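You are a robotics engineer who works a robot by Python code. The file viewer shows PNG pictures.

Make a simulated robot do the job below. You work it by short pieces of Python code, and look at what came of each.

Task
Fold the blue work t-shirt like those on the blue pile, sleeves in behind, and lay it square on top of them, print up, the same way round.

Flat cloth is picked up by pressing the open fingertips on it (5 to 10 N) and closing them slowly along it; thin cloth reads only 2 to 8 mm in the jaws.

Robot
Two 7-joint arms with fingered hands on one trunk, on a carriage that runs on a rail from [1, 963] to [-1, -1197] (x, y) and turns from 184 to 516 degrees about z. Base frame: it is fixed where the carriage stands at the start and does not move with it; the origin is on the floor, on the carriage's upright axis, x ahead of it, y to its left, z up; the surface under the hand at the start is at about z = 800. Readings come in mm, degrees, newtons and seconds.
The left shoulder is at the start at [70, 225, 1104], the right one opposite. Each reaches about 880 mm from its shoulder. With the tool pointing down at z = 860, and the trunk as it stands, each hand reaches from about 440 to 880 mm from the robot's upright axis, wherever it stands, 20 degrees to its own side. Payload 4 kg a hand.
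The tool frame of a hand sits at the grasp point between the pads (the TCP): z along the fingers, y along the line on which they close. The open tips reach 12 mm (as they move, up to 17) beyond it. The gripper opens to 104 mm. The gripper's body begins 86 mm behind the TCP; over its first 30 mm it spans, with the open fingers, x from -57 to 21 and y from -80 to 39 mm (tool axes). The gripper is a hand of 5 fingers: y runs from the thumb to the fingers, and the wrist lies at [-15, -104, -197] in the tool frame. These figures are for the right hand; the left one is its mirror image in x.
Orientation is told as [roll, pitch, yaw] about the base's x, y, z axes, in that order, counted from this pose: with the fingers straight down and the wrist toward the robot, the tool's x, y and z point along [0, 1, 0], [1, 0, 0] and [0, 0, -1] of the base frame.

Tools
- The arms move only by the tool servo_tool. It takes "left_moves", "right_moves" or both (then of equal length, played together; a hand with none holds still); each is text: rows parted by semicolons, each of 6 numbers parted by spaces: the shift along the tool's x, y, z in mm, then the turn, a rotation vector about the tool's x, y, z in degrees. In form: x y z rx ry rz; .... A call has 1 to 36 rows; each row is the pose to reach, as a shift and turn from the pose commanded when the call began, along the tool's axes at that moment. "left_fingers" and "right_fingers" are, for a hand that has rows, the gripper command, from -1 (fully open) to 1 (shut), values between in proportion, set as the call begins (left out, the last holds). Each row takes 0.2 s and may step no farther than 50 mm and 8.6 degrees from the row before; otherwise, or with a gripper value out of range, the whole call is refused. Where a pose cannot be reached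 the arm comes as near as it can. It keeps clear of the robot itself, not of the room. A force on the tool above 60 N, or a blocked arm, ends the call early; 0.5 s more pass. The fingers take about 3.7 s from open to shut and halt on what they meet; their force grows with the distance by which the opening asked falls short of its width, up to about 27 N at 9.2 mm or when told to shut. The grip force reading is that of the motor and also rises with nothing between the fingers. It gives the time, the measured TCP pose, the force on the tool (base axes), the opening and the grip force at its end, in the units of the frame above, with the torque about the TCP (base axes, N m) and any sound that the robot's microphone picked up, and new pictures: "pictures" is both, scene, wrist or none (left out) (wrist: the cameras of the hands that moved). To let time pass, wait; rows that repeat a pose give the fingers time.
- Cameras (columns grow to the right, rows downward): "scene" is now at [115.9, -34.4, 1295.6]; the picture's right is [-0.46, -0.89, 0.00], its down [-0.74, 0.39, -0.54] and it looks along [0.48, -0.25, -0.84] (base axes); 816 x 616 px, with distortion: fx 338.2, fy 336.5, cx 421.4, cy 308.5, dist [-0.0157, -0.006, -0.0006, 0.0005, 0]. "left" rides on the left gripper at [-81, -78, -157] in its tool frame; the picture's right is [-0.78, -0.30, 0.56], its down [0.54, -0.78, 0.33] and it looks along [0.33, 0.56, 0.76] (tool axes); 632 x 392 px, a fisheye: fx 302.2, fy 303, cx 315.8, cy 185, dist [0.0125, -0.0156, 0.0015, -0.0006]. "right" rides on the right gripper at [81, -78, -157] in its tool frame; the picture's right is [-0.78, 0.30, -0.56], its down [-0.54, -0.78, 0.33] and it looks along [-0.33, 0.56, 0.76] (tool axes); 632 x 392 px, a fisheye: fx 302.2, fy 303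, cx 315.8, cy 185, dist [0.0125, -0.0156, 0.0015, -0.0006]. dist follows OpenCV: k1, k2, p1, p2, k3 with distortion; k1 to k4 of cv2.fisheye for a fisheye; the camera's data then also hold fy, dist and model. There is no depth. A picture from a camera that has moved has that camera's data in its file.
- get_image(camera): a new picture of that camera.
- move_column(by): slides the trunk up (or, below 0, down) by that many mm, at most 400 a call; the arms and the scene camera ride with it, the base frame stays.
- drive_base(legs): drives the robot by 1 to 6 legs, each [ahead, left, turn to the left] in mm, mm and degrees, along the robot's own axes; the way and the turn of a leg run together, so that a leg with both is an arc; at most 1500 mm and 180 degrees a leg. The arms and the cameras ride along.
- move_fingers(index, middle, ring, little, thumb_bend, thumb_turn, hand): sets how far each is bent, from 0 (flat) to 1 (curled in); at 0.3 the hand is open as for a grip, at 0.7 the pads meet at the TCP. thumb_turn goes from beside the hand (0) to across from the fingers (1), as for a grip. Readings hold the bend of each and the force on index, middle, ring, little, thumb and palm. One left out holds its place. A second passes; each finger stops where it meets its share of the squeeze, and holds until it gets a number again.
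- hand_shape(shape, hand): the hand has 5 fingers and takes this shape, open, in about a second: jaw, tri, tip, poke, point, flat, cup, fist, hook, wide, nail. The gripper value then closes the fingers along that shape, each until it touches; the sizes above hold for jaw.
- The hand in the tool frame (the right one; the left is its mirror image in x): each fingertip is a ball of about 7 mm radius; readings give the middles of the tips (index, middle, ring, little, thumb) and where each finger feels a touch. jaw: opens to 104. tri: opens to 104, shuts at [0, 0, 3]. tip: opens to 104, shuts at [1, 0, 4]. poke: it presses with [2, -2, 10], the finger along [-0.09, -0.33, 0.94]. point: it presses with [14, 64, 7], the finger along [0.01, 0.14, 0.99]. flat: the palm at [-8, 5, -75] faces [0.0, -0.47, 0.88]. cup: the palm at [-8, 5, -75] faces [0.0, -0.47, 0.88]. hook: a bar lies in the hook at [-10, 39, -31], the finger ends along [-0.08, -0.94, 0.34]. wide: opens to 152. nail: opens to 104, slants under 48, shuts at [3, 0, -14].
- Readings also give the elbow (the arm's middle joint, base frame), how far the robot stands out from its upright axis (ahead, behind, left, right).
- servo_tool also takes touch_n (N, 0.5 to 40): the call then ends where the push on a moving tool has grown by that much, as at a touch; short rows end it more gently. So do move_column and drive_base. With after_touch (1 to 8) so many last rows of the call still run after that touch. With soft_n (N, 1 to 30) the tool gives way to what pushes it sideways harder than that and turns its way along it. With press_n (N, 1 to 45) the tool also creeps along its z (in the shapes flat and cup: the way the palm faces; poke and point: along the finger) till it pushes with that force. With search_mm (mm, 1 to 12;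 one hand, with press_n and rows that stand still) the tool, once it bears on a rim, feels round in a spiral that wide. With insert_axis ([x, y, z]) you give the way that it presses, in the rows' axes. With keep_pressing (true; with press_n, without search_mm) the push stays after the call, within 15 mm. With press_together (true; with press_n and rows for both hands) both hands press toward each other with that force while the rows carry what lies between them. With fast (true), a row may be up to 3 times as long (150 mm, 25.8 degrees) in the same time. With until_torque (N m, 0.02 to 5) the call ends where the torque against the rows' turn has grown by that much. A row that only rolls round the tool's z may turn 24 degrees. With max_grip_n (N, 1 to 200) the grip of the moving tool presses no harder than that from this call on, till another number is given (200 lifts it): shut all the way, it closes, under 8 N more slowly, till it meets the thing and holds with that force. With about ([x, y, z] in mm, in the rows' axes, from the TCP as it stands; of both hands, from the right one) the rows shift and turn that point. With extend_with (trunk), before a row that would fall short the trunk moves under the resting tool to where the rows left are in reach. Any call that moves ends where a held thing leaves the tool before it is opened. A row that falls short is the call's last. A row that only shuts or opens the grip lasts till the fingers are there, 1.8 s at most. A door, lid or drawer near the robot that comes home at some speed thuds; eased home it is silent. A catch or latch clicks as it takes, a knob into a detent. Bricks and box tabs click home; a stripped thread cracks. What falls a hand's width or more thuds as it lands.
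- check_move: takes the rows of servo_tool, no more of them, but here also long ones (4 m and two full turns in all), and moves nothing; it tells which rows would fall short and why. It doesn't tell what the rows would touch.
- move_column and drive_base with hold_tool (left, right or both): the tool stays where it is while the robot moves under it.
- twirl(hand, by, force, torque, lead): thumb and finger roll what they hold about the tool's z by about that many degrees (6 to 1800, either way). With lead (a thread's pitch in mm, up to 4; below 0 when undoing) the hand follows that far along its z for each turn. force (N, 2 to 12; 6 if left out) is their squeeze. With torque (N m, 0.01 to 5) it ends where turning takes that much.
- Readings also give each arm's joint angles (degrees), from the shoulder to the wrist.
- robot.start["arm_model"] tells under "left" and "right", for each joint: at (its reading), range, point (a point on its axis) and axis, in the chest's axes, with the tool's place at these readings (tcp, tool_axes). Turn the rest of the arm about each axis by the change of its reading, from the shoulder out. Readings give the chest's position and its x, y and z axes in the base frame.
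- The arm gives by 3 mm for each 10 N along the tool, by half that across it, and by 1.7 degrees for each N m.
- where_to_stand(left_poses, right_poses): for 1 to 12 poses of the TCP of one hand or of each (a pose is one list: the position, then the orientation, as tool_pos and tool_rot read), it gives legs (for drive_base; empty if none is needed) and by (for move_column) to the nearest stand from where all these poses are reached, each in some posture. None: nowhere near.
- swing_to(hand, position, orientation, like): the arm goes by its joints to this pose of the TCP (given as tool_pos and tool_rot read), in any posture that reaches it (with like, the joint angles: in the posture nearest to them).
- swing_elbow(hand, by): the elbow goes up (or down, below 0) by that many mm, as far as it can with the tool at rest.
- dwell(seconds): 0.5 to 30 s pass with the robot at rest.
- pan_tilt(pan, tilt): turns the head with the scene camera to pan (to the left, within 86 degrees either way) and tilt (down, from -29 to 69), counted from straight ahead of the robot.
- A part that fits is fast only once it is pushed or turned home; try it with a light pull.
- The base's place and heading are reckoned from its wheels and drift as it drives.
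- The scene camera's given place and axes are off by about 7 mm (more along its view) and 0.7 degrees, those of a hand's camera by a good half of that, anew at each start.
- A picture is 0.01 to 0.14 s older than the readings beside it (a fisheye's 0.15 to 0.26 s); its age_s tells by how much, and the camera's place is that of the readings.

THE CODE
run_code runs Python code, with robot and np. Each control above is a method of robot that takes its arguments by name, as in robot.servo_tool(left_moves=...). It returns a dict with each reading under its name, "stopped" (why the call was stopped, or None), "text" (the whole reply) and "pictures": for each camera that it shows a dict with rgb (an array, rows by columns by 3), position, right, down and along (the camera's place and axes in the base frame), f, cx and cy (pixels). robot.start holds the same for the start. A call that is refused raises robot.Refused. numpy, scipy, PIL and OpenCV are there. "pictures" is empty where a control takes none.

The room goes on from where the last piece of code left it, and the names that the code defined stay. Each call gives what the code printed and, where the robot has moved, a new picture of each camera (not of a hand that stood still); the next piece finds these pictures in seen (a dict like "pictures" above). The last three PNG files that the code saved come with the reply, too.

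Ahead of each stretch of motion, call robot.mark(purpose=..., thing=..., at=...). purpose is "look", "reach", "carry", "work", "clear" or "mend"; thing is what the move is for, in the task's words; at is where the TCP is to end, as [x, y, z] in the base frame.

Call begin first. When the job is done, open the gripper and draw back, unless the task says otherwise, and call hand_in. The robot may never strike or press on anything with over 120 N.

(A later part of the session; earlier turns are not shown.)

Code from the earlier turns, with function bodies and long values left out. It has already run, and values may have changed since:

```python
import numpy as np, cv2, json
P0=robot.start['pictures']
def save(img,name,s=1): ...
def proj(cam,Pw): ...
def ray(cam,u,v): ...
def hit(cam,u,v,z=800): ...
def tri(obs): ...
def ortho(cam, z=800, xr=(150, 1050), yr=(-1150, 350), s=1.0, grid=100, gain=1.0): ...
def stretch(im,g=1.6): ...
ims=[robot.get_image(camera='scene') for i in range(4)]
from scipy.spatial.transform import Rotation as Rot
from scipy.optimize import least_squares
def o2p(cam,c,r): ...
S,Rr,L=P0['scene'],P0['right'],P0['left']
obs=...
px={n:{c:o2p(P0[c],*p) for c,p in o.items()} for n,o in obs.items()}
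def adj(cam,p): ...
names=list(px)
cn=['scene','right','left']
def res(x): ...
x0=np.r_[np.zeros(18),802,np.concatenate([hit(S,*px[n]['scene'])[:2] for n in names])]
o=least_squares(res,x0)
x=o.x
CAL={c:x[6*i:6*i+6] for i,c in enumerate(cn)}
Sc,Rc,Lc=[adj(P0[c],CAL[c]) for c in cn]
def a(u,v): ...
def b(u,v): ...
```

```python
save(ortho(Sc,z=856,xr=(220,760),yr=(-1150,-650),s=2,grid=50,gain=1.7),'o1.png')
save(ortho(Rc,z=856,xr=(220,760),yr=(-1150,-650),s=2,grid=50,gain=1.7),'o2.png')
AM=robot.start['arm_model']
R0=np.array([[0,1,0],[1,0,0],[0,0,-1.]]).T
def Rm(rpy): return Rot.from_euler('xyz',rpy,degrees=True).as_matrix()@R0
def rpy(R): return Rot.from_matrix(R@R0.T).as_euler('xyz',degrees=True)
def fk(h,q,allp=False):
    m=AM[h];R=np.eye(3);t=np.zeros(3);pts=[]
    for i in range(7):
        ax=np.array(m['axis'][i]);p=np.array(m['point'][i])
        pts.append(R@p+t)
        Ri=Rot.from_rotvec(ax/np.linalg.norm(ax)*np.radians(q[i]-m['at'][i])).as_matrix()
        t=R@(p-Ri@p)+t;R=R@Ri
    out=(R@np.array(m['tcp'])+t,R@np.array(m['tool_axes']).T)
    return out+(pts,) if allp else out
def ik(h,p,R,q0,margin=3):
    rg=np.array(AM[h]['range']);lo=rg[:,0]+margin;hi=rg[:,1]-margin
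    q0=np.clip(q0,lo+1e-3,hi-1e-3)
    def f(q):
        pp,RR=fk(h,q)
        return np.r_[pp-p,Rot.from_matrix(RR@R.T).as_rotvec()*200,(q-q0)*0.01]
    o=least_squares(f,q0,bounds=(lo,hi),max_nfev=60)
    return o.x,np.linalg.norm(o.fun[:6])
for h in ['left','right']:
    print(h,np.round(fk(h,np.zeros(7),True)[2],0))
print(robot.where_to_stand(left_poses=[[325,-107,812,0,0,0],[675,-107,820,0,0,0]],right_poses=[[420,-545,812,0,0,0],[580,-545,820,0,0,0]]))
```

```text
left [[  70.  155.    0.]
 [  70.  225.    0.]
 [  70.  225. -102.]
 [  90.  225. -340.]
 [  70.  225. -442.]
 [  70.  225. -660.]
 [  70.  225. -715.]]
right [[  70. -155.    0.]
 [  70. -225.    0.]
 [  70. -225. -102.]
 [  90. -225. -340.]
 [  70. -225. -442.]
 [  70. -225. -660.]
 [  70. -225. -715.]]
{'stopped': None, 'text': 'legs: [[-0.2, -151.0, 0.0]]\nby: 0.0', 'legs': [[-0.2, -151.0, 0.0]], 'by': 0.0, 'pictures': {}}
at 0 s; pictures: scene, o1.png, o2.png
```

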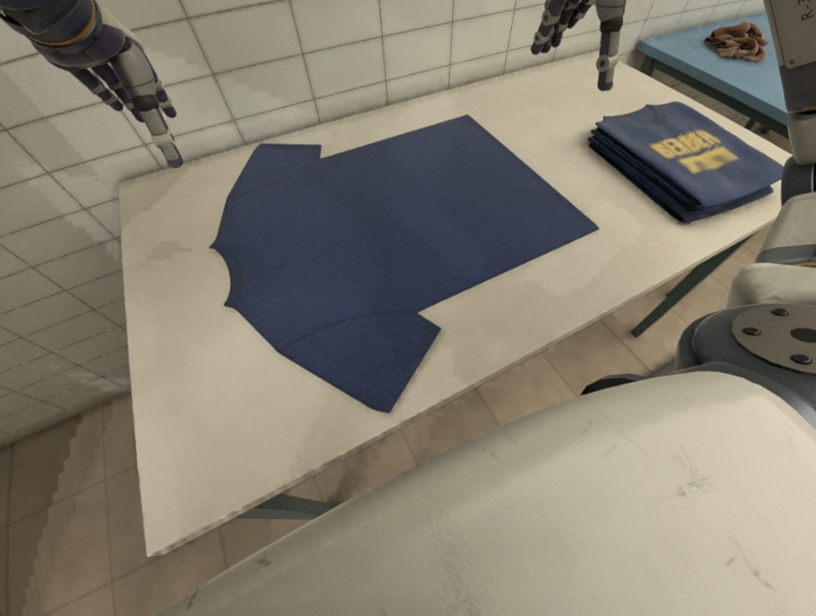

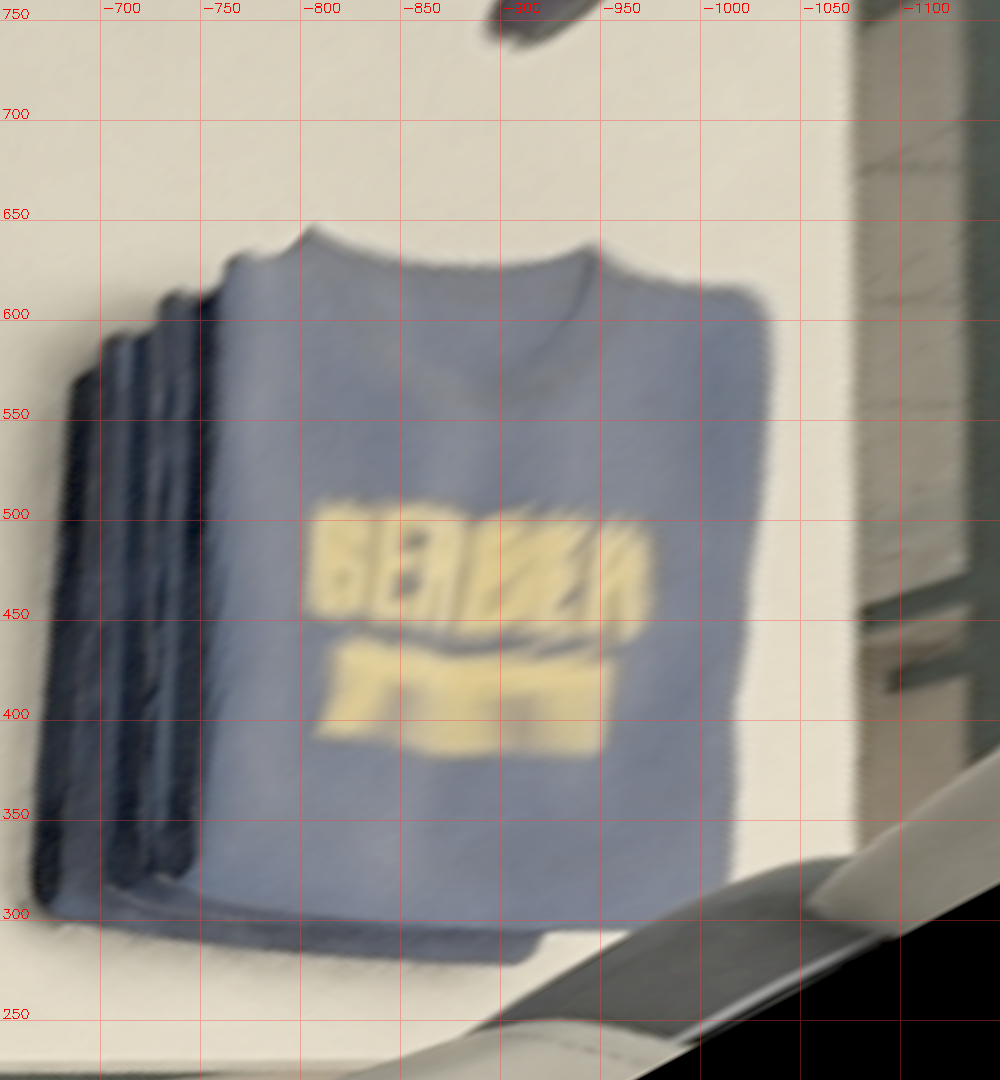

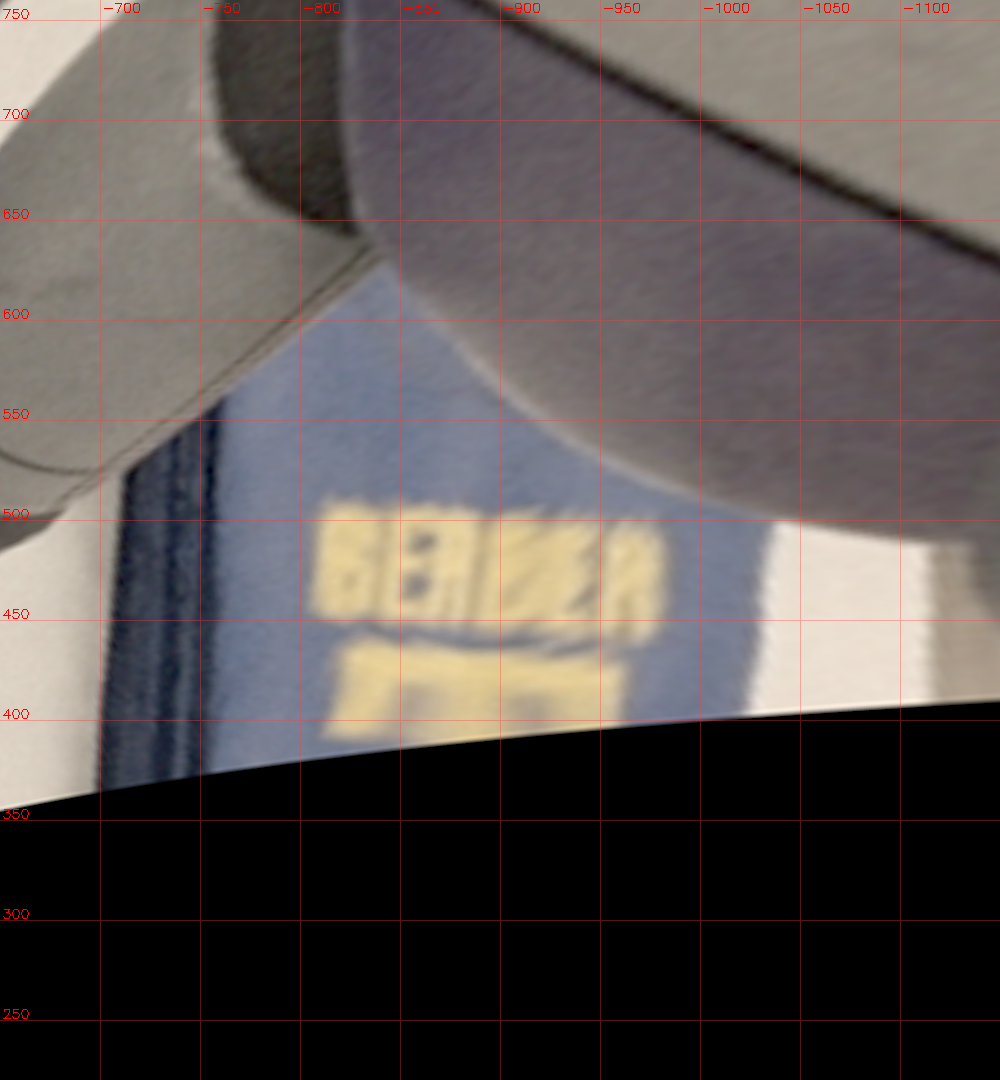

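```python
from scipy.interpolate import PchipInterpolator, CubicSpline
ST=dict(robot.start)
def upd(r):
    for k,v in r.items():
        if k not in('pictures','text'): ST[k]=v
    return r
def pose(h): return np.array(ST[h+'_tool_pos'],float),Rm(ST[h+'_tool_rot'])
def rows(h,poses,base=None):
    p0,Rb=base if base is not None else pose(h)
    out=[]
    for p in poses:
        d=Rb.T@(np.array(p[:3],float)-p0);rv=Rot.from_matrix(Rb.T@Rm(p[3:6])).as_rotvec(degrees=True)
        out.append(' '.join('%.2f'%v for v in np.r_[d,rv]))
    return '; '.join(out)
def cur(h): return np.r_[ST[h+'_tool_pos'],ST[h+'_tool_rot']].astype(float)
def path(wps,n,ease=0.25,knots=None):
    W=np.array(wps,float)
    if knots is None:
        d=np.maximum(np.linalg.norm(np.diff(W[:,:3],axis=0),axis=1),np.linalg.norm(np.diff(W[:,3:],axis=0),axis=1)*4)+1e-6
        knots=np.r_[0,np.cumsum(d)]
    knots=np.array(knots,float);knots=knots/knots[-1]
    f=PchipInterpolator(knots,W,axis=0)
    t=(np.arange(n)+.5)/n
    v=np.minimum(1,np.minimum(t,1-t)/ease+0.1) if ease>0 else np.ones(n)
    return f(np.clip(np.cumsum(v)/v.sum(),0,1))
def steps(h,P):
    Q=np.vstack([cur(h),P])
    return round(np.linalg.norm(np.diff(Q[:,:3],axis=0),axis=1).max(),1),round(max(np.degrees(Rot.from_matrix(Rm(a[3:]).T@Rm(b[3:])).magnitude()) for a,b in zip(Q[:-1],Q[1:])),1)
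def brief(r):
    print('t',r.get('t'),'stopped',r['stopped'])
    for h in['left','right']:
        print(h,r.get(h+'_tool_pos'),r.get(h+'_tool_rot'),'F',r.get(h+'_wrist_force'),'open',r.get(h+'_opening'),'grip',r.get(h+'_grasp_force'),'ff',r.get(h+'_finger forces'))
        print('   q',r.get(h+'_joint angles'),'elbow',r.get(h+'_elbow'))
    print('chest',r.get('chest position'),'robot',r.get('robot x, y, heading'))
def gv(op): return float(1-2*op/104.)
for dy in [300]:
    Lp=[[325,-90+dy,860,0,0,0],[325,-90+dy,812,0,0,0],[400,-90+dy,900,0,0,0],[507,-90+dy,985,0,0,0],[690,-90+dy,825,0,0,0]]
    Rp=[[437,-555+dy,860,0,0,0],[437,-555+dy,812,0,0,0],[470,-555+dy,850,0,0,0],[507,-555+dy,880,0,0,0],[580,-555+dy,825,0,0,0]]
    print(robot.check_move(left_moves=rows('left',Lp),right_moves=rows('right',Rp))['text'])
for up in [0,100,200]:
  for h,Pp in[('left',Lp),('right',Rp)]:
    q=np.array(ST[h+'_joint angles'],float)
    prev=cur(h)+[0,0,up,0,0,0]
    for p in Pp:
        for s in np.linspace(0,1,6)[1:]:
            pp=prev+(np.array(p)-prev)*s
            q,e=ik(h,pp[:3]-[0,0,1104.5+up],Rm(pp[3:]),q)
        prev=np.array(p,float)
        print(up,h,p[:3],np.round(q),round(e,1),np.round(fk(h,q,True)[2][3]+[0,0,1104+up]))
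```

```text
left hand would fall short: row 1, 2, 3 (row 1: joint 4 at its end (1 is at the shoulder); short by 119.0 mm and 0.0 degrees; another posture of the arm reaches the last pose; with extend_with the robot looks for a place from which the rows are in reach)
left fingertips at the last pose, as now bent (base frame): [[748.0, 204.0, 822.0], [749.0, 221.0, 821.0], [750.0, 238.0, 825.0], [747.0, 253.0, 844.0], [631.0, 210.0, 823.0]]
right fingertips at the last pose, as now bent (base frame): [[638.0, -249.0, 822.0], [639.0, -266.0, 821.0], [639.0, -283.0, 825.0], [637.0, -298.0, 844.0], [521.0, -255.0, 823.0]]
0 left [325, 210, 860] [  27.   46.  -26.  141.   49. -112.   54.] 73.5 [195. 465. 897.]
0 left [325, 210, 812] [   4.   26.  -11.  141.   23. -112.   29.] 64.9 [111. 371. 799.]
0 left [400, 210, 900] [  35.   45.  -26.  141.   45. -112.   53.] 23.3 [225. 460. 912.]
0 left [507, 210, 985] [  55.   41.  -31.  125.   48. -112.   48.] 0.0 [297. 439. 968.]
0 left [690, 210, 825] [ 52.  29. -42.  83.  33. -77.  32.] 0.0 [320. 379. 931.]
0 right [437, -255, 860] [  28.   64.  -31.  139. -137.   86. -124.] 0.0 [ 159. -526.  972.]
0 right [437, -255, 812] [  21.   64.  -35.  136. -146.   79. -123.] 0.0 [ 144. -525.  960.]
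0 right [470, -255, 850] [  31.   60.  -34.  132. -139.   85. -128.] 0.0 [ 177. -513.  957.]
0 right [507, -255, 880] [  39.   55.  -34.  126. -136.   89. -132.] 0.0 [ 211. -497.  956.]
0 right [580, -255, 825] [  40.   47.  -39.  109. -142.   80. -139.] 0.0 [ 238. -465.  931.]
100 left [325, 210, 860] [-15.  -4.   3. 141.   1. -95.  -5.] 43.8 [  2. 204. 871.]
100 left [325, 210, 812] [-26. -20.   9. 141.  -0. -77. -22.] 11.8 [-55. 112. 908.]
100 left [400, 210, 900] [   1.  -20.    9.  141.  -11. -102.  -22.] 7.3 [ 94. 112. 884.]
100 left [507, 210, 985] [  28.  -20.   12.  126.  -19. -112.  -23.] 0.0 [239. 113. 930.]
100 left [690, 210, 825] [ 36. -13.  18.  75. -13. -71. -15.] 0.0 [282. 154. 947.]
100 right [437, -255, 860] [  19.   64.  -43.  132. -153.   72. -120.] 0.0 [ 138. -524. 1057.]
100 right [437, -255, 812] [  15.   61.  -46.  127. -160.   66. -119.] 0.0 [ 130. -517. 1039.]
100 right [470, -255, 850] [  23.   60.  -44.  126. -152.   71. -124.] 0.0 [ 155. -511. 1040.]
100 right [507, -255, 880] [  30.   56.  -43.  121. -147.   74. -129.] 0.0 [ 183. -501. 1039.]
100 right [580, -255, 825] [  34.   47.  -46.  102. -149.   66. -136.] 0.0 [ 219. -462. 1010.]
200 left [325, 210, 860] [  41.   64. -101.  135.   -6.  -72.   97.] 0.0 [ 178.  521. 1174.]
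200 left [325, 210, 812] [  37.   60. -102.  127.  -11.  -68.  100.] 0.0 [ 181.  509. 1152.]
200 left [400, 210, 900] [ 52.  62. -95. 132.  11. -69.  88.] 0.0 [ 207.  517. 1194.]
200 left [507, 210, 985] [ 67.  58. -87. 122.  35. -69.  74.] 0.0 [ 251.  504. 1229.]
200 left [690, 210, 825] [ 61.  30. -90.  61.  41. -39.  56.] 0.0 [ 338.  376. 1158.]
200 right [437, -255, 860] [   7.   55.  -39.  119. -161.   61. -126.] 10.0 [ 111. -497. 1103.]
200 right [437, -255, 812] [  -5.   42.  -23.  112. -161.   57. -145.] 17.6 [  67. -445. 1044.]
200 right [470, -255, 850] [  22.   57.  -56.  113. -161.   58. -119.] 5.7 [ 157. -500. 1123.]
200 right [507, -255, 880] [  34.   57.  -63.  111. -157.   59. -118.] 0.0 [ 190. -500. 1144.]
200 right [580, -255, 825] [  38.   46.  -65.   90. -155.   50. -125.] 0.0 [ 231. -456. 1113.]
at 0 s; pictures: scene
```

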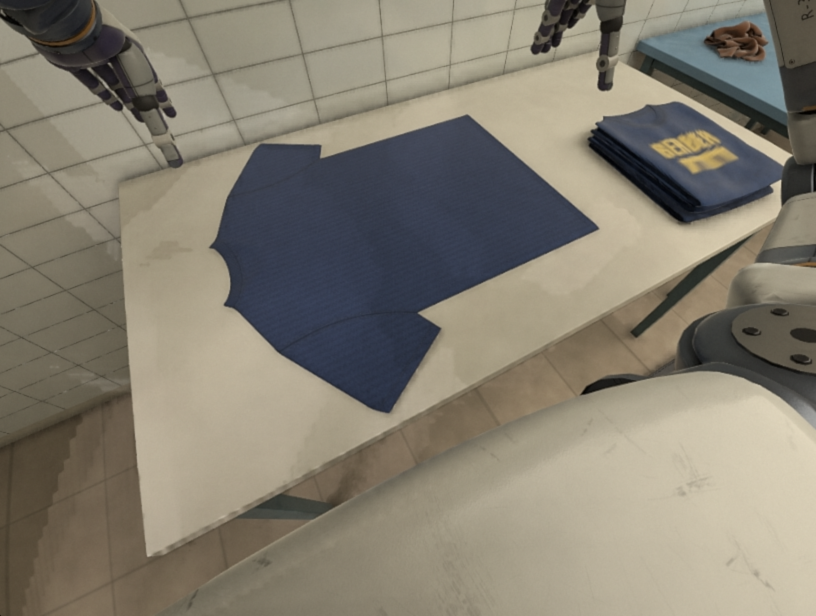

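```python
def tochest(p,by,hd,up):
    Rz=Rot.from_euler('z',hd,degrees=True).as_matrix()
    return Rz.T@(np.array(p[:3],float)-[0,by,1104.5+up]),Rz.T@Rm(p[3:6]),Rz
def best(h,p,by,hd,up,flip):
    pc,Rc_,Rz=tochest(p,by,hd,up)
    rg=np.array(AM[h]['range']);mid=rg.mean(1);half=(rg[:,1]-rg[:,0])/2
    lo=rg[:,0].copy();hi=rg[:,1].copy();lo[1]=10
    if flip: lo[5]=0
    else: hi[5]=0
    bestv=None
    for q0 in ([[40,50,-50,110,-140,70,-130],[40,50,-90,110,150,70,-100]] if flip else [[45,45,-70,110,20,-60,60],[20,30,-30,110,20,-60,20]]):
        def f(q):
            pp,RR=fk(h,q)
            return np.r_[pp-pc,Rot.from_matrix(RR@Rc_.T).as_rotvec()*200,((q-mid)/half)**4*1.0]
        o=least_squares(f,np.clip(q0,lo+1,hi-1),bounds=(lo,hi),max_nfev=80)
        if bestv is None or o.cost<bestv.cost: bestv=o
    q=bestv.x
    return np.round(q).astype(int),round(np.linalg.norm(bestv.fun[:6]),1),int(np.min(half-np.abs(q-mid))),np.round(Rz@fk(h,q,True)[2][3]+[0,by,1104+up]).astype(int)
plan=[('1',-280,0,[325,-90,812,0,0,0],[437,-555,812,0,0,0]),('1',-280,0,[690,-90,820,0,0,0],[577,-555,820,0,0,0]),
('2',-280,0,[530,50,815,0,0,0],[530,-555,815,0,0,0]),('2',-280,0,[400,50,1070,0,0,0],[400,-555,1070,0,0,0]),('2',-280,0,[720,50,830,0,0,0],[720,-555,830,0,0,0]),
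('3',-520,45,[475,-230,818,0,0,90],[695,-230,818,0,0,90]),('3',-520,45,[475,-130,1200,0,0,90],[695,-130,1200,0,0,90]),
('4',-890,0,[660,-780,1200,0,0,0],[660,-1000,1200,0,0,0]),('4',-890,0,[320,-770,885,0,0,0],[305,-990,885,0,0,0])]
for up in [200,280]:
  print('up',up)
  for n,by,hd,l,r in plan:
    print(n,'L',*best('left',l,by,hd,up,False),'| R',*best('right',r,by,hd,up,False),'| Rf',*best('right',r,by,hd,up,True))
```

```text
up 200
1 L [ -5  50 -53 127 -12 -66  72] 0.0 17 [  64  197 1075] | R [  6  55 -44 112  10 -52  59] 0.0 31 [ 105 -776 1101] | Rf [ -11   34  -13  112 -164   57 -154] 6.9 0 [  37 -693 1022]
1 L [ 46  23 -57  60  27 -48  40] 0.0 46 [ 305   63 1088] | R [ 33  46 -57  89  26 -49  49] 0.0 54 [ 213 -738 1101] | Rf [  52   50  -87   89 -153   43 -113] 0.0 10 [ 254 -754 1162]
2 L [ 24  56 -53  95  26 -44  49] 0.0 49 [ 165  216 1121] | R [ 26  50 -56  98  20 -50  55] 0.0 46 [ 182 -757 1104] | Rf [  39   54  -74   98 -160   47 -114] 0.0 4 [ 209 -769 1140]
2 L [ 16  99 -29 141  51 -54  63] 0.0 2 [  75  282 1350] | R [ 85  83 -94 144  49 -69  69] 3.7 0 [ 128 -840 1297] | Rf [  85   83  -94  144 -131   69 -111] 3.8 0 [ 128 -840 1297]
2 L [ 49  29 -49  46  45 -40  13] 0.0 43 [ 308   95 1112] | R [ 49  26 -55  50  39 -42  24] 0.0 47 [ 314 -641 1110] | Rf [  69   29 -106   50 -118   27 -135] 0.0 37 [ 354 -655 1192]
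3 L [ 52  10 -90  84  21 -79 124] 108.1 33 [  52  -95 1097] | R [ 51  21 -35  28  76 -53 -65] 0.0 26 [ 472 -524 1116] | Rf [  82   31 -138   62 -128    0 -136] 56.3 8 [ 532 -539 1247]
3 L [102  10 -90  85  68 -98 115] 58.7 16 [  97  -50 1375] | R [ 92  21 -66  32  91 -74 -36] 0.0 30 [ 512 -475 1323] | Rf [ 105   36 -104   71  -90   47 -172] 75.5 0 [ 535 -564 1376]
4 L [ 99  31 -87  88  66 -77  59] 0.0 37 [ 368 -508 1353] | R [ 91  30 -76  88  59 -84  56] 0.0 30 [  375 -1267  1315] | Rf [ 107   30  -99   88 -108   71 -119] 0.0 44 [  361 -1270  1388]
4 L [-17  23 -36 137 -17 -81  42] 0.0 7 [  -8 -542  996] | R [-19  20 -40 137 -22 -82  42] 0.0 7 [  -18 -1222   993] | Rf [ -18   21  -41  137  158   83 -137] 0.0 6 [  -14 -1226   993]
up 280
1 L [ -4  45 -57 111 -18 -56  77] 0.0 32 [  62  175 1133] | R [  6  48 -48  98   3 -43  62] 0.0 45 [ 106 -749 1149] | Rf [ -12   20   -5   97 -164   46 -172] 10.5 0 [  22 -620 1067]
1 L [ 46  16 -65  40  29 -33  40] 0.0 38 [ 316   21 1161] | R [ 24  36 -47  75  20 -41  40] 0.0 58 [ 197 -691 1128] | Rf [  41   42  -78   75 -160   35 -115] 0.0 4 [ 246 -720 1187]
2 L [ 13  42 -38  81  22 -37  35] 0.0 63 [ 144  161 1132] | R [ 16  39 -44  84  14 -42  44] 0.0 60 [ 158 -706 1124] | Rf [  16   39  -44   83 -164   42 -137] 2.5 0 [ 159 -706 1124]
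2 L [ 16  90 -43 137  33 -52  68] 0.0 7 [  88  285 1374] | R [ 35  79 -61 140  30 -66  71] 0.0 3 [ 125 -835 1323] | Rf [  29   78  -54  140 -150   66 -111] 0.0 3 [ 121 -835 1316]
2 L [ 55  14 -60   7  78 -22 -19] 1.7 5 [ 350    8 1200] | R [ 52  15 -61  22  53 -25  10] 0.0 20 [ 337 -577 1185] | Rf [  59   16 -100   22  -98   19 -162] 0.1 9 [ 351 -582 1208]
3 L [ 45  10 -90  77  14 -69 125] 122.8 33 [  32 -114 1145] | R [ 54  14 -55   7 106 -41 -85] 21.4 4 [ 453 -483 1198] | Rf [  68   27 -129   48 -131    0 -140] 65.7 17 [ 508 -529 1257]
3 L [ 92  10 -90  87  59 -97 117] 56.7 18 [ 102  -45 1396] | R [ 83  23 -62  37  87 -69 -37] 0.0 35 [ 516 -486 1353] | Rf [ 102   35 -113   71  -90   37 -172] 69.6 0 [ 537 -556 1439]
4 L [ 87  31 -83  90  55 -76  61] 0.0 39 [ 370 -505 1369] | R [ 81  30 -75  90  51 -80  58] 0.0 35 [  370 -1271  1343] | Rf [  99   31 -100   90 -116   67 -114] 0.0 46 [  368 -1274  1425]
4 L [ -9  34 -51 124 -19 -72  62] 0.0 20 [  39 -488 1095] | R [-12  30 -50 124 -23 -73  60] 0.0 20 [   19 -1269  1085] | Rf [ -13   29  -49  124  157   73 -121] 0.0 7 [   16 -1267  1084]
at 0 s; pictures: none, as the robot has not moved
```

```python
import time
t0=time.time()
for up in [200]:
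  for hd in [0,15,30]:
    for by in [-400,-520,-640]:
      print(up,hd,by,'L',*best('left',[425,-230,818,0,0,90],by,hd,up,False),'| R',*best('right',[645,-230,818,0,0,90],by,hd,up,False))
print(time.time()-t0)
print(robot.where_to_stand(left_poses=[[425,-230,818,0,0,90],[425,-230,1150,0,0,90]],right_poses=[[645,-230,818,0,0,90],[645,-230,1150,0,0,90]])['text'])
print(robot.where_to_stand(left_poses=[[320,-770,885,0,0,-4],[660,-790,1230,0,0,-4]],right_poses=[[305,-990,885,0,0,-4],[645,-1010,1230,0,0,-4]])['text'])
```

```text
200 0 -400 L [  57   26  -99   95   49 -107  168] 0.0 3 [ 332  -45 1129] | R [ 60  10 -90  60  97 -27 -55] 108.5 33 [ 362 -664 1134]
200 0 -520 L [   3   10  -16  102  -27 -110   97] 0.0 5 [ 107 -241  970] | R [ 57  10 -90  68  85 -18 -42] 188.9 33 [ 355 -784 1122]
200 0 -640 L [  1  10   5 100 -27 -97  81] 0.0 17 [  93 -354  970] | R [ 56  10 -90  73  74 -12 -30] 280.8 33 [ 350 -904 1114]
200 15 -400 L [  50   10  -90   84   34 -112  151] 3.8 3 [ 249  -60 1086] | R [ 63  10 -90  41 111 -39 -63] 23.0 33 [ 427 -559 1149]
200 15 -520 L [  59   25  -99   90   41 -101  149] 0.0 13 [ 238  -94 1138] | R [ 61  10 -90  53  97 -25 -46] 93.4 33 [ 423 -680 1142]
200 15 -640 L [ 14  10 -17  89 -24 -99  86] 0.0 16 [  91 -328  982] | R [ 60  10 -90  60  84 -16 -32] 180.1 33 [ 420 -801 1136]
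200 30 -400 L [ 48  10 -90  92  25 -99 141] 68.1 15 [ 146  -11 1077] | R [ 45  24 -49  53  78 -54 -55] 0.0 47 [ 438 -553 1090]
200 30 -520 L [  53   10  -90   80   28 -101  133] 11.5 13 [ 161 -122 1098] | R [ 64  10 -90  30 115 -38 -60] 12.2 28 [ 455 -563 1153]
200 30 -640 L [ 57  18 -91  74  31 -92 126] 0.0 22 [ 144 -195 1126] | R [ 63  10 -90  42 100 -23 -41] 85.8 33 [ 454 -683 1151]
1.8674898147583008
legs: [[-0.4, -376.0, 0.0], [0.0, 0.0, 30.0]]
by: 100.0
legs: [[-0.8, -826.0, 0.0]]
by: 200.0
at 0 s; pictures: scene
```

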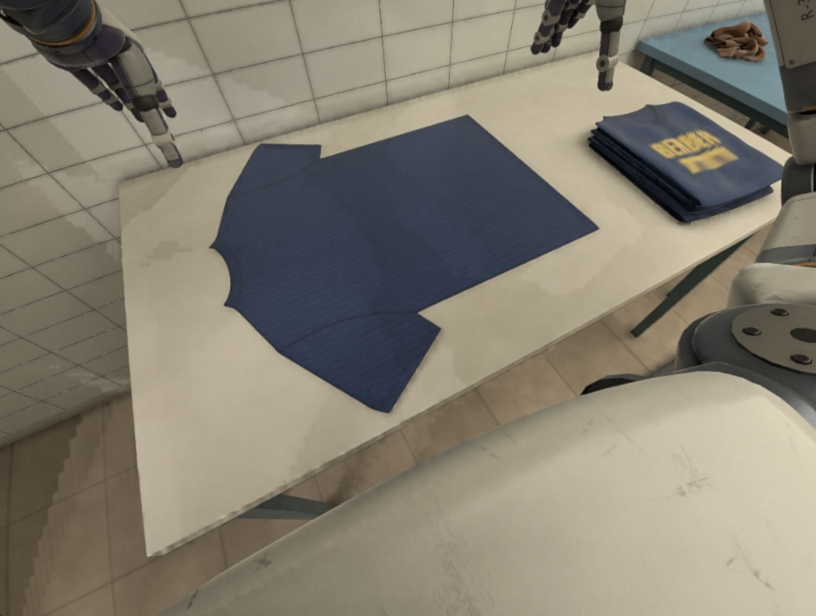

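```python
robot.mark(purpose='reach',thing='near sleeve and hem corner of the blue t-shirt',at=[325,-90,812])
r=upd(robot.move_column(by=200,hold_tool='both'));brief(r)
r=upd(robot.drive_base(legs=[[0,-280,0]]));brief(r)
P1=r['pictures']['scene']
def cal(c,name): return adj(c,CAL[name])
save(ortho(cal(P1,'scene'),z=804,gain=1.3),'o1.png')
save(ortho(cal(P1,'scene'),z=856,xr=(220,760),yr=(-1150,-650),s=2,grid=50,gain=1.7),'o2.png')
```

```text
t 3.5 stopped None
left [605.4, 52.2, 1068.8] [-0.1, 0.1, 0.1] F [0.0, 0.0, 0.0] open 103.7 grip 0.1 ff [0.1, 0.0, 0.0, 0.1, 0.1, 0.0]
   q [76.8, 26.7, -79.3, 98.7, 44.3, -83.5, 70.4] elbow [375.0, 360.0, 1235.0]
right [459.6, -423.1, 1101.6] [0.0, 0.0, 0.0] F [0.1, 0.3, 0.0] open 103.7 grip 0.1 ff [0.0, 0.0, 0.1, 0.1, 0.0, 0.1]
   q [26.9, 99.6, -33.3, 121.8, -107.0, 48.3, -143.8] elbow [64.0, -562.0, 1351.0]
chest [-0.1, 0.0, 1302.7] robot [0.0, 0.9, 0.1]
t 6.1 stopped None
left [604.6, -222.4, 1069.7] [-0.1, 0.1, 0.4] F [0.1, 0.2, 0.1] open 103.7 grip 0.0 ff [0.0, 0.1, 0.0, 0.0, 0.1, 0.0]
   q [76.8, 26.7, -79.2, 98.7, 44.4, -83.5, 70.4] elbow [373.0, 84.0, 1235.0]
right [461.6, -698.7, 1102.7] [0.0, 0.0, 0.4] F [0.1, 0.2, 0.1] open 103.7 grip 0.1 ff [0.0, 0.0, 0.0, 0.1, 0.1, 0.1]
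   q [26.9, 99.6, -33.2, 121.8, -106.9, 48.4, -143.8] elbow [67.0, -840.0, 1351.0]
chest [-0.7, -277.9, 1302.7] robot [1.2, -279.1, 0.4]
at 6 s; pictures: scene, right, left, o1.png, o2.png
```

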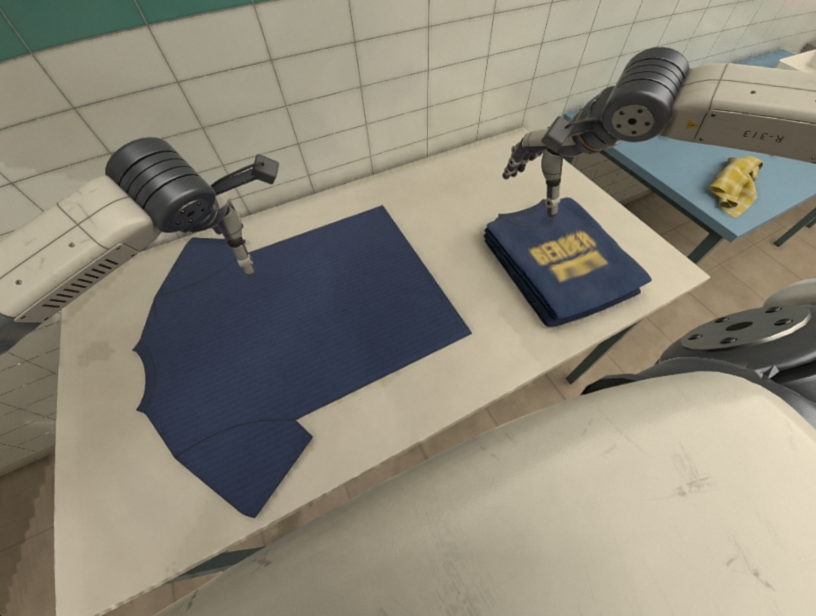

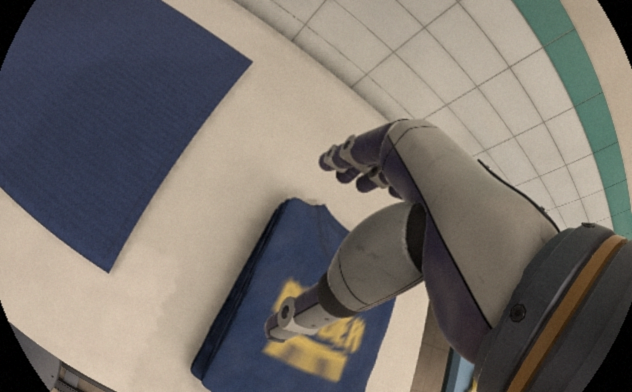

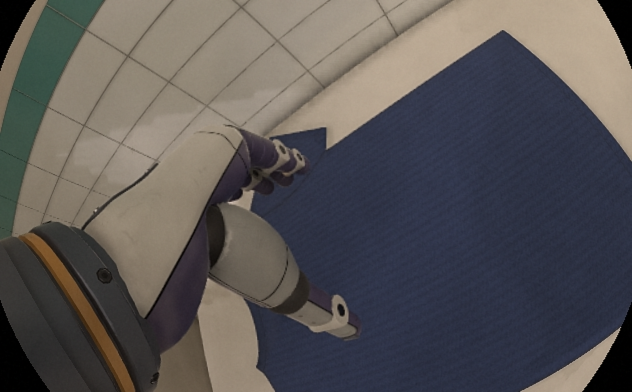

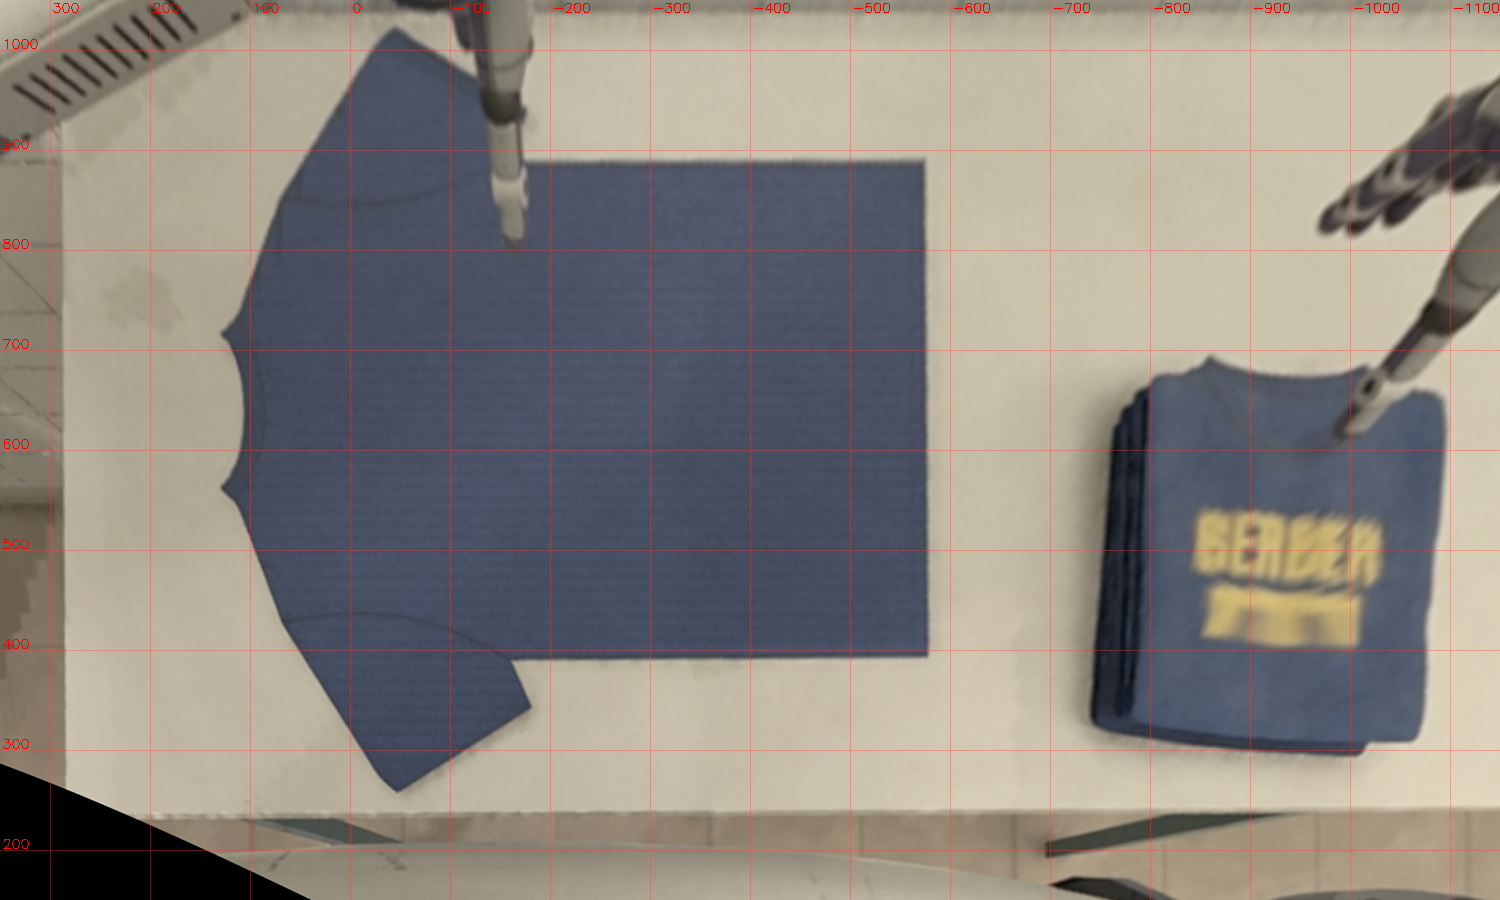

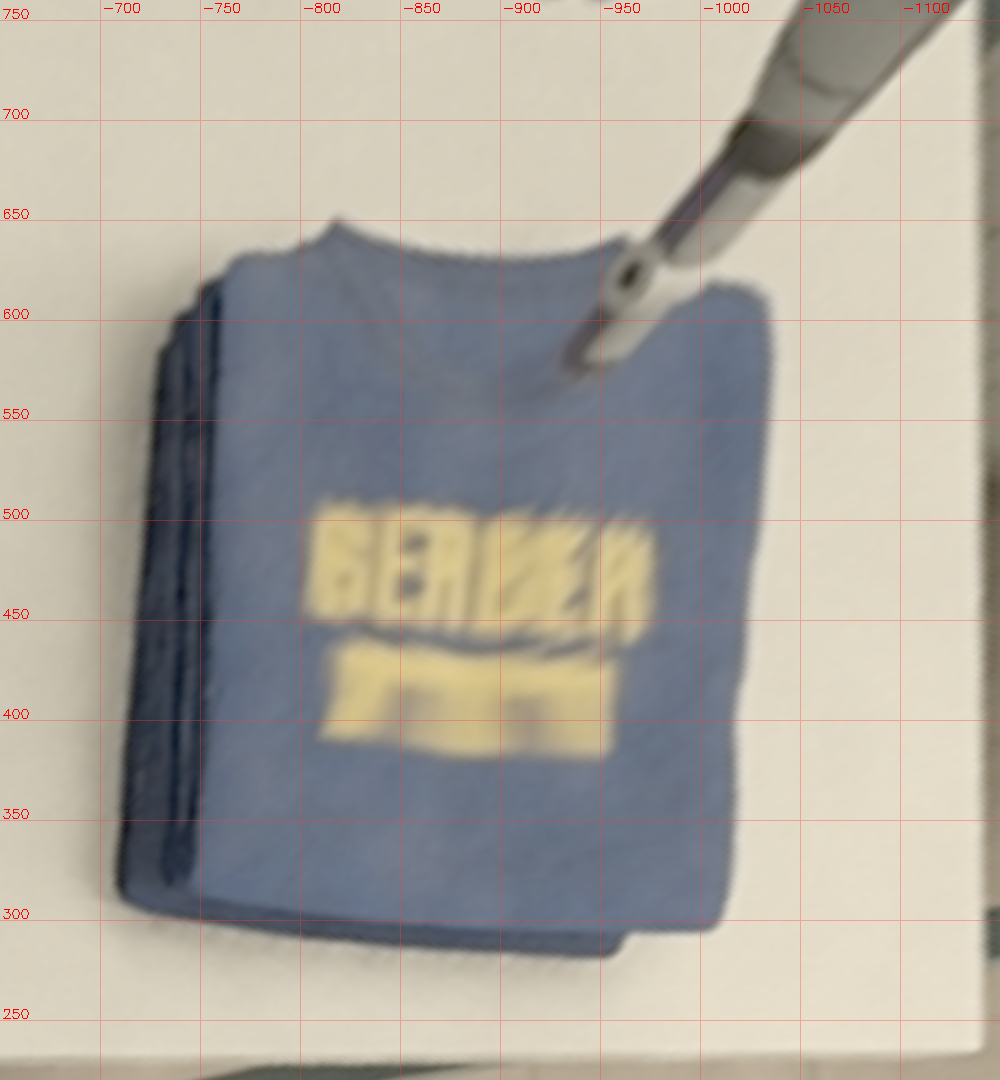

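```python
def chest():
    return np.array(ST['chest position'],float),np.array(ST['chest axes'],float).T
def ikw(h,p,q0):
    c,A=chest();return ik(h,A.T@(np.array(p[:3])-c),A.T@Rm(p[3:]),np.array(q0,float))
q0=np.array(ST['right_joint angles'],float)
qt,e=ikw('right',[436,-553,930,0,0,0],[25,75,-55,120,30,-55,55]);print(np.round(qt),e)
c,A=chest()
for s in np.linspace(0,1,11):
    p,R,pts=fk('right',q0+(qt-q0)*s,True);print(np.round(A@p+c),np.round(rpy(A@R)))
Lp=[[420,-130,980,0,0,0],[325,-90,860,0,0,0],[325,-90,812,0,0,0],[400,-90,900,0,0,0],[507,-90,985,0,0,0],[690,-90,825,0,0,0]]
print(robot.check_move(left_moves=rows('left',Lp))['text'])
Rp=[[437,-555,860,0,0,0],[437,-555,812,0,0,0],[470,-555,850,0,0,0],[507,-555,880,0,0,0],[580,-555,825,0,0,0],[530,-555,815,0,0,0],[420,-555,1070,0,0,0],[700,-555,830,0,0,0]]
print(robot.check_move(right_moves=rows('right',Rp))['text'])
```

```text
[ 24.  70. -54. 129.  24. -62.  66.] 0.0010550581291004614
[ 462. -699. 1103.] [ 0. -0.  0.]
[ 470. -611. 1108.] [ 32.   6. -13.]
[ 484. -549. 1140.] [ 61.  23. -22.]
[ 506. -523. 1177.] [ 92.  47. -19.]
[ 532. -528. 1199.] [149.  65.  16.]
[ 556. -552. 1193.] [-138.   55.   66.]
[ 567. -578. 1158.] [-103.   29.   77.]
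[ 561. -595. 1101.] [-78.   5.  69.]
[ 535. -594. 1036.] [-50. -11.  51.]
[ 492. -579.  976.] [-21. -12.  25.]
[ 436. -553.  930.] [0. 0. 0.]
every row is in reach
left fingertips at the last pose, as now bent (base frame): [[748.0, -96.0, 822.0], [749.0, -79.0, 821.0], [750.0, -62.0, 825.0], [747.0, -47.0, 844.0], [631.0, -90.0, 823.0]]
right hand would fall short: row 2, 3 (row 2: joint 5 at its end (1 is at the shoulder); short by 42.0 mm and 0.0 degrees; another posture of the arm reaches the last pose; with extend_with the robot looks for a place from which the rows are in reach)
right fingertips at the last pose, as now bent (base frame): [[758.0, -550.0, 827.0], [759.0, -567.0, 826.0], [759.0, -584.0, 830.0], [757.0, -599.0, 849.0], [641.0, -556.0, 828.0]]
at 6 s; pictures: scene
```

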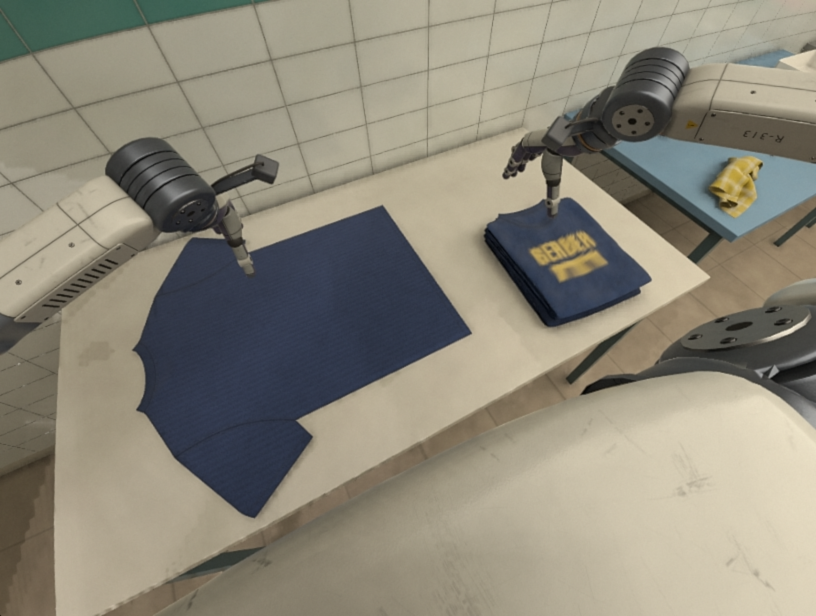

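```python
robot.mark(purpose='reach',thing='near hem corner of the blue t-shirt',at=[436,-553,815])
r=upd(robot.swing_to(hand='right',position=[436,-553,930],orientation=[0,0,0],like=[24,70,-54,129,24,-62,66]));brief(r)
def go(L=None,R=None,n=None,lf=None,rf=None,ease=0.3,knots=None,pictures='none',raw=False,**kw):
    a={}
    for h,w,f in(('left',L,lf),('right',R,rf)):
        if w is None: continue
        P=np.array(w,float) if raw else path([cur(h)]+list(w),n,ease,knots)
        a[h+'_moves']=rows(h,P)
        if f is not None: a[h+'_fingers']=f
    if pictures!='none': a['pictures']=pictures
    r=upd(robot.servo_tool(**a,**kw));brief(r);return r
if r['stopped'] is None:
    robot.mark(purpose='reach',thing='near sleeve and hem corner of the blue t-shirt',at=[324,-88,815])
    r=go(L=[[400,-120,950,0,0,0],[324,-88,842,0,0,0]],R=[[436,-553,885,0,0,0],[436,-553,842,0,0,0]],n=14,lf=gv(62),rf=gv(62),pictures='both')
    print(r['left_fingertips'],r['right_fingertips'])
    pc=r['pictures']
    save(ortho(cal(pc['left'],'left'),z=803,xr=(220,560),yr=(-280,120),s=2,grid=50,gain=1.5),'o1.png')
    save(ortho(cal(pc['right'],'right'),z=803,xr=(300,640),yr=(-700,-300),s=2,grid=50,gain=1.5),'o2.png')
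```

```text
t 10.6 stopped None
left [604.8, -223.0, 1069.7] [0.0, 0.1, 0.4] F [0.0, -0.2, -0.1] open 103.7 grip 0.0 ff [0.1, 0.0, 0.0, 0.1, 0.0, 0.0]
   q [76.8, 26.7, -79.3, 98.7, 44.3, -83.5, 70.4] elbow [373.0, 84.0, 1236.0]
right [435.7, -552.4, 930.0] [0.0, -0.2, -0.2] F [0.2, 0.0, 0.1] open 103.7 grip 0.1 ff [0.0, 0.0, 0.1, 0.0, 0.0, 0.0]
   q [23.7, 69.6, -53.7, 129.0, 23.3, -62.7, 66.4] elbow [137.0, -816.0, 1186.0]
chest [-0.5, -278.6, 1303.5] robot [1.2, -279.1, 0.4]
t 13.8 stopped None
left [323.7, -87.6, 841.6] [-0.1, -0.2, -0.1] F [0.1, -0.1, 0.0] open 61.4 grip 0.1 ff [0.0, 0.1, 0.1, 0.0, 0.0, 0.0]
   q [40.5, 58.3, -102.3, 132.2, -7.5, -73.9, 98.2] elbow [190.0, 226.0, 1151.0]
right [435.5, -553.7, 842.0] [0.1, 0.1, 0.2] F [0.1, 0.0, -0.1] open 63.4 grip 0.1 ff [0.1, 0.0, 0.0, 0.1, 0.1, 0.1]
   q [17.1, 63.0, -56.8, 117.6, 12.6, -54.0, 68.0] elbow [133.0, -798.0, 1144.0]
chest [-0.6, -278.6, 1302.8] robot [1.2, -279.1, 0.4]
[[-6.5, 38.3, 3.6], [11.0, 38.5, 4.0], [27.0, 38.8, 0.0], [42.3, 40.9, -12.8], [0.5, -38.5, 3.5]] [[6.0, 38.0, 4.8], [-11.1, 38.3, 3.4], [-26.3, 39.3, 0.1], [-42.5, 40.5, -11.8], [-0.4, -37.6, 2.3]]
at 14 s; pictures: scene, right, left, o1.png, o2.png
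```

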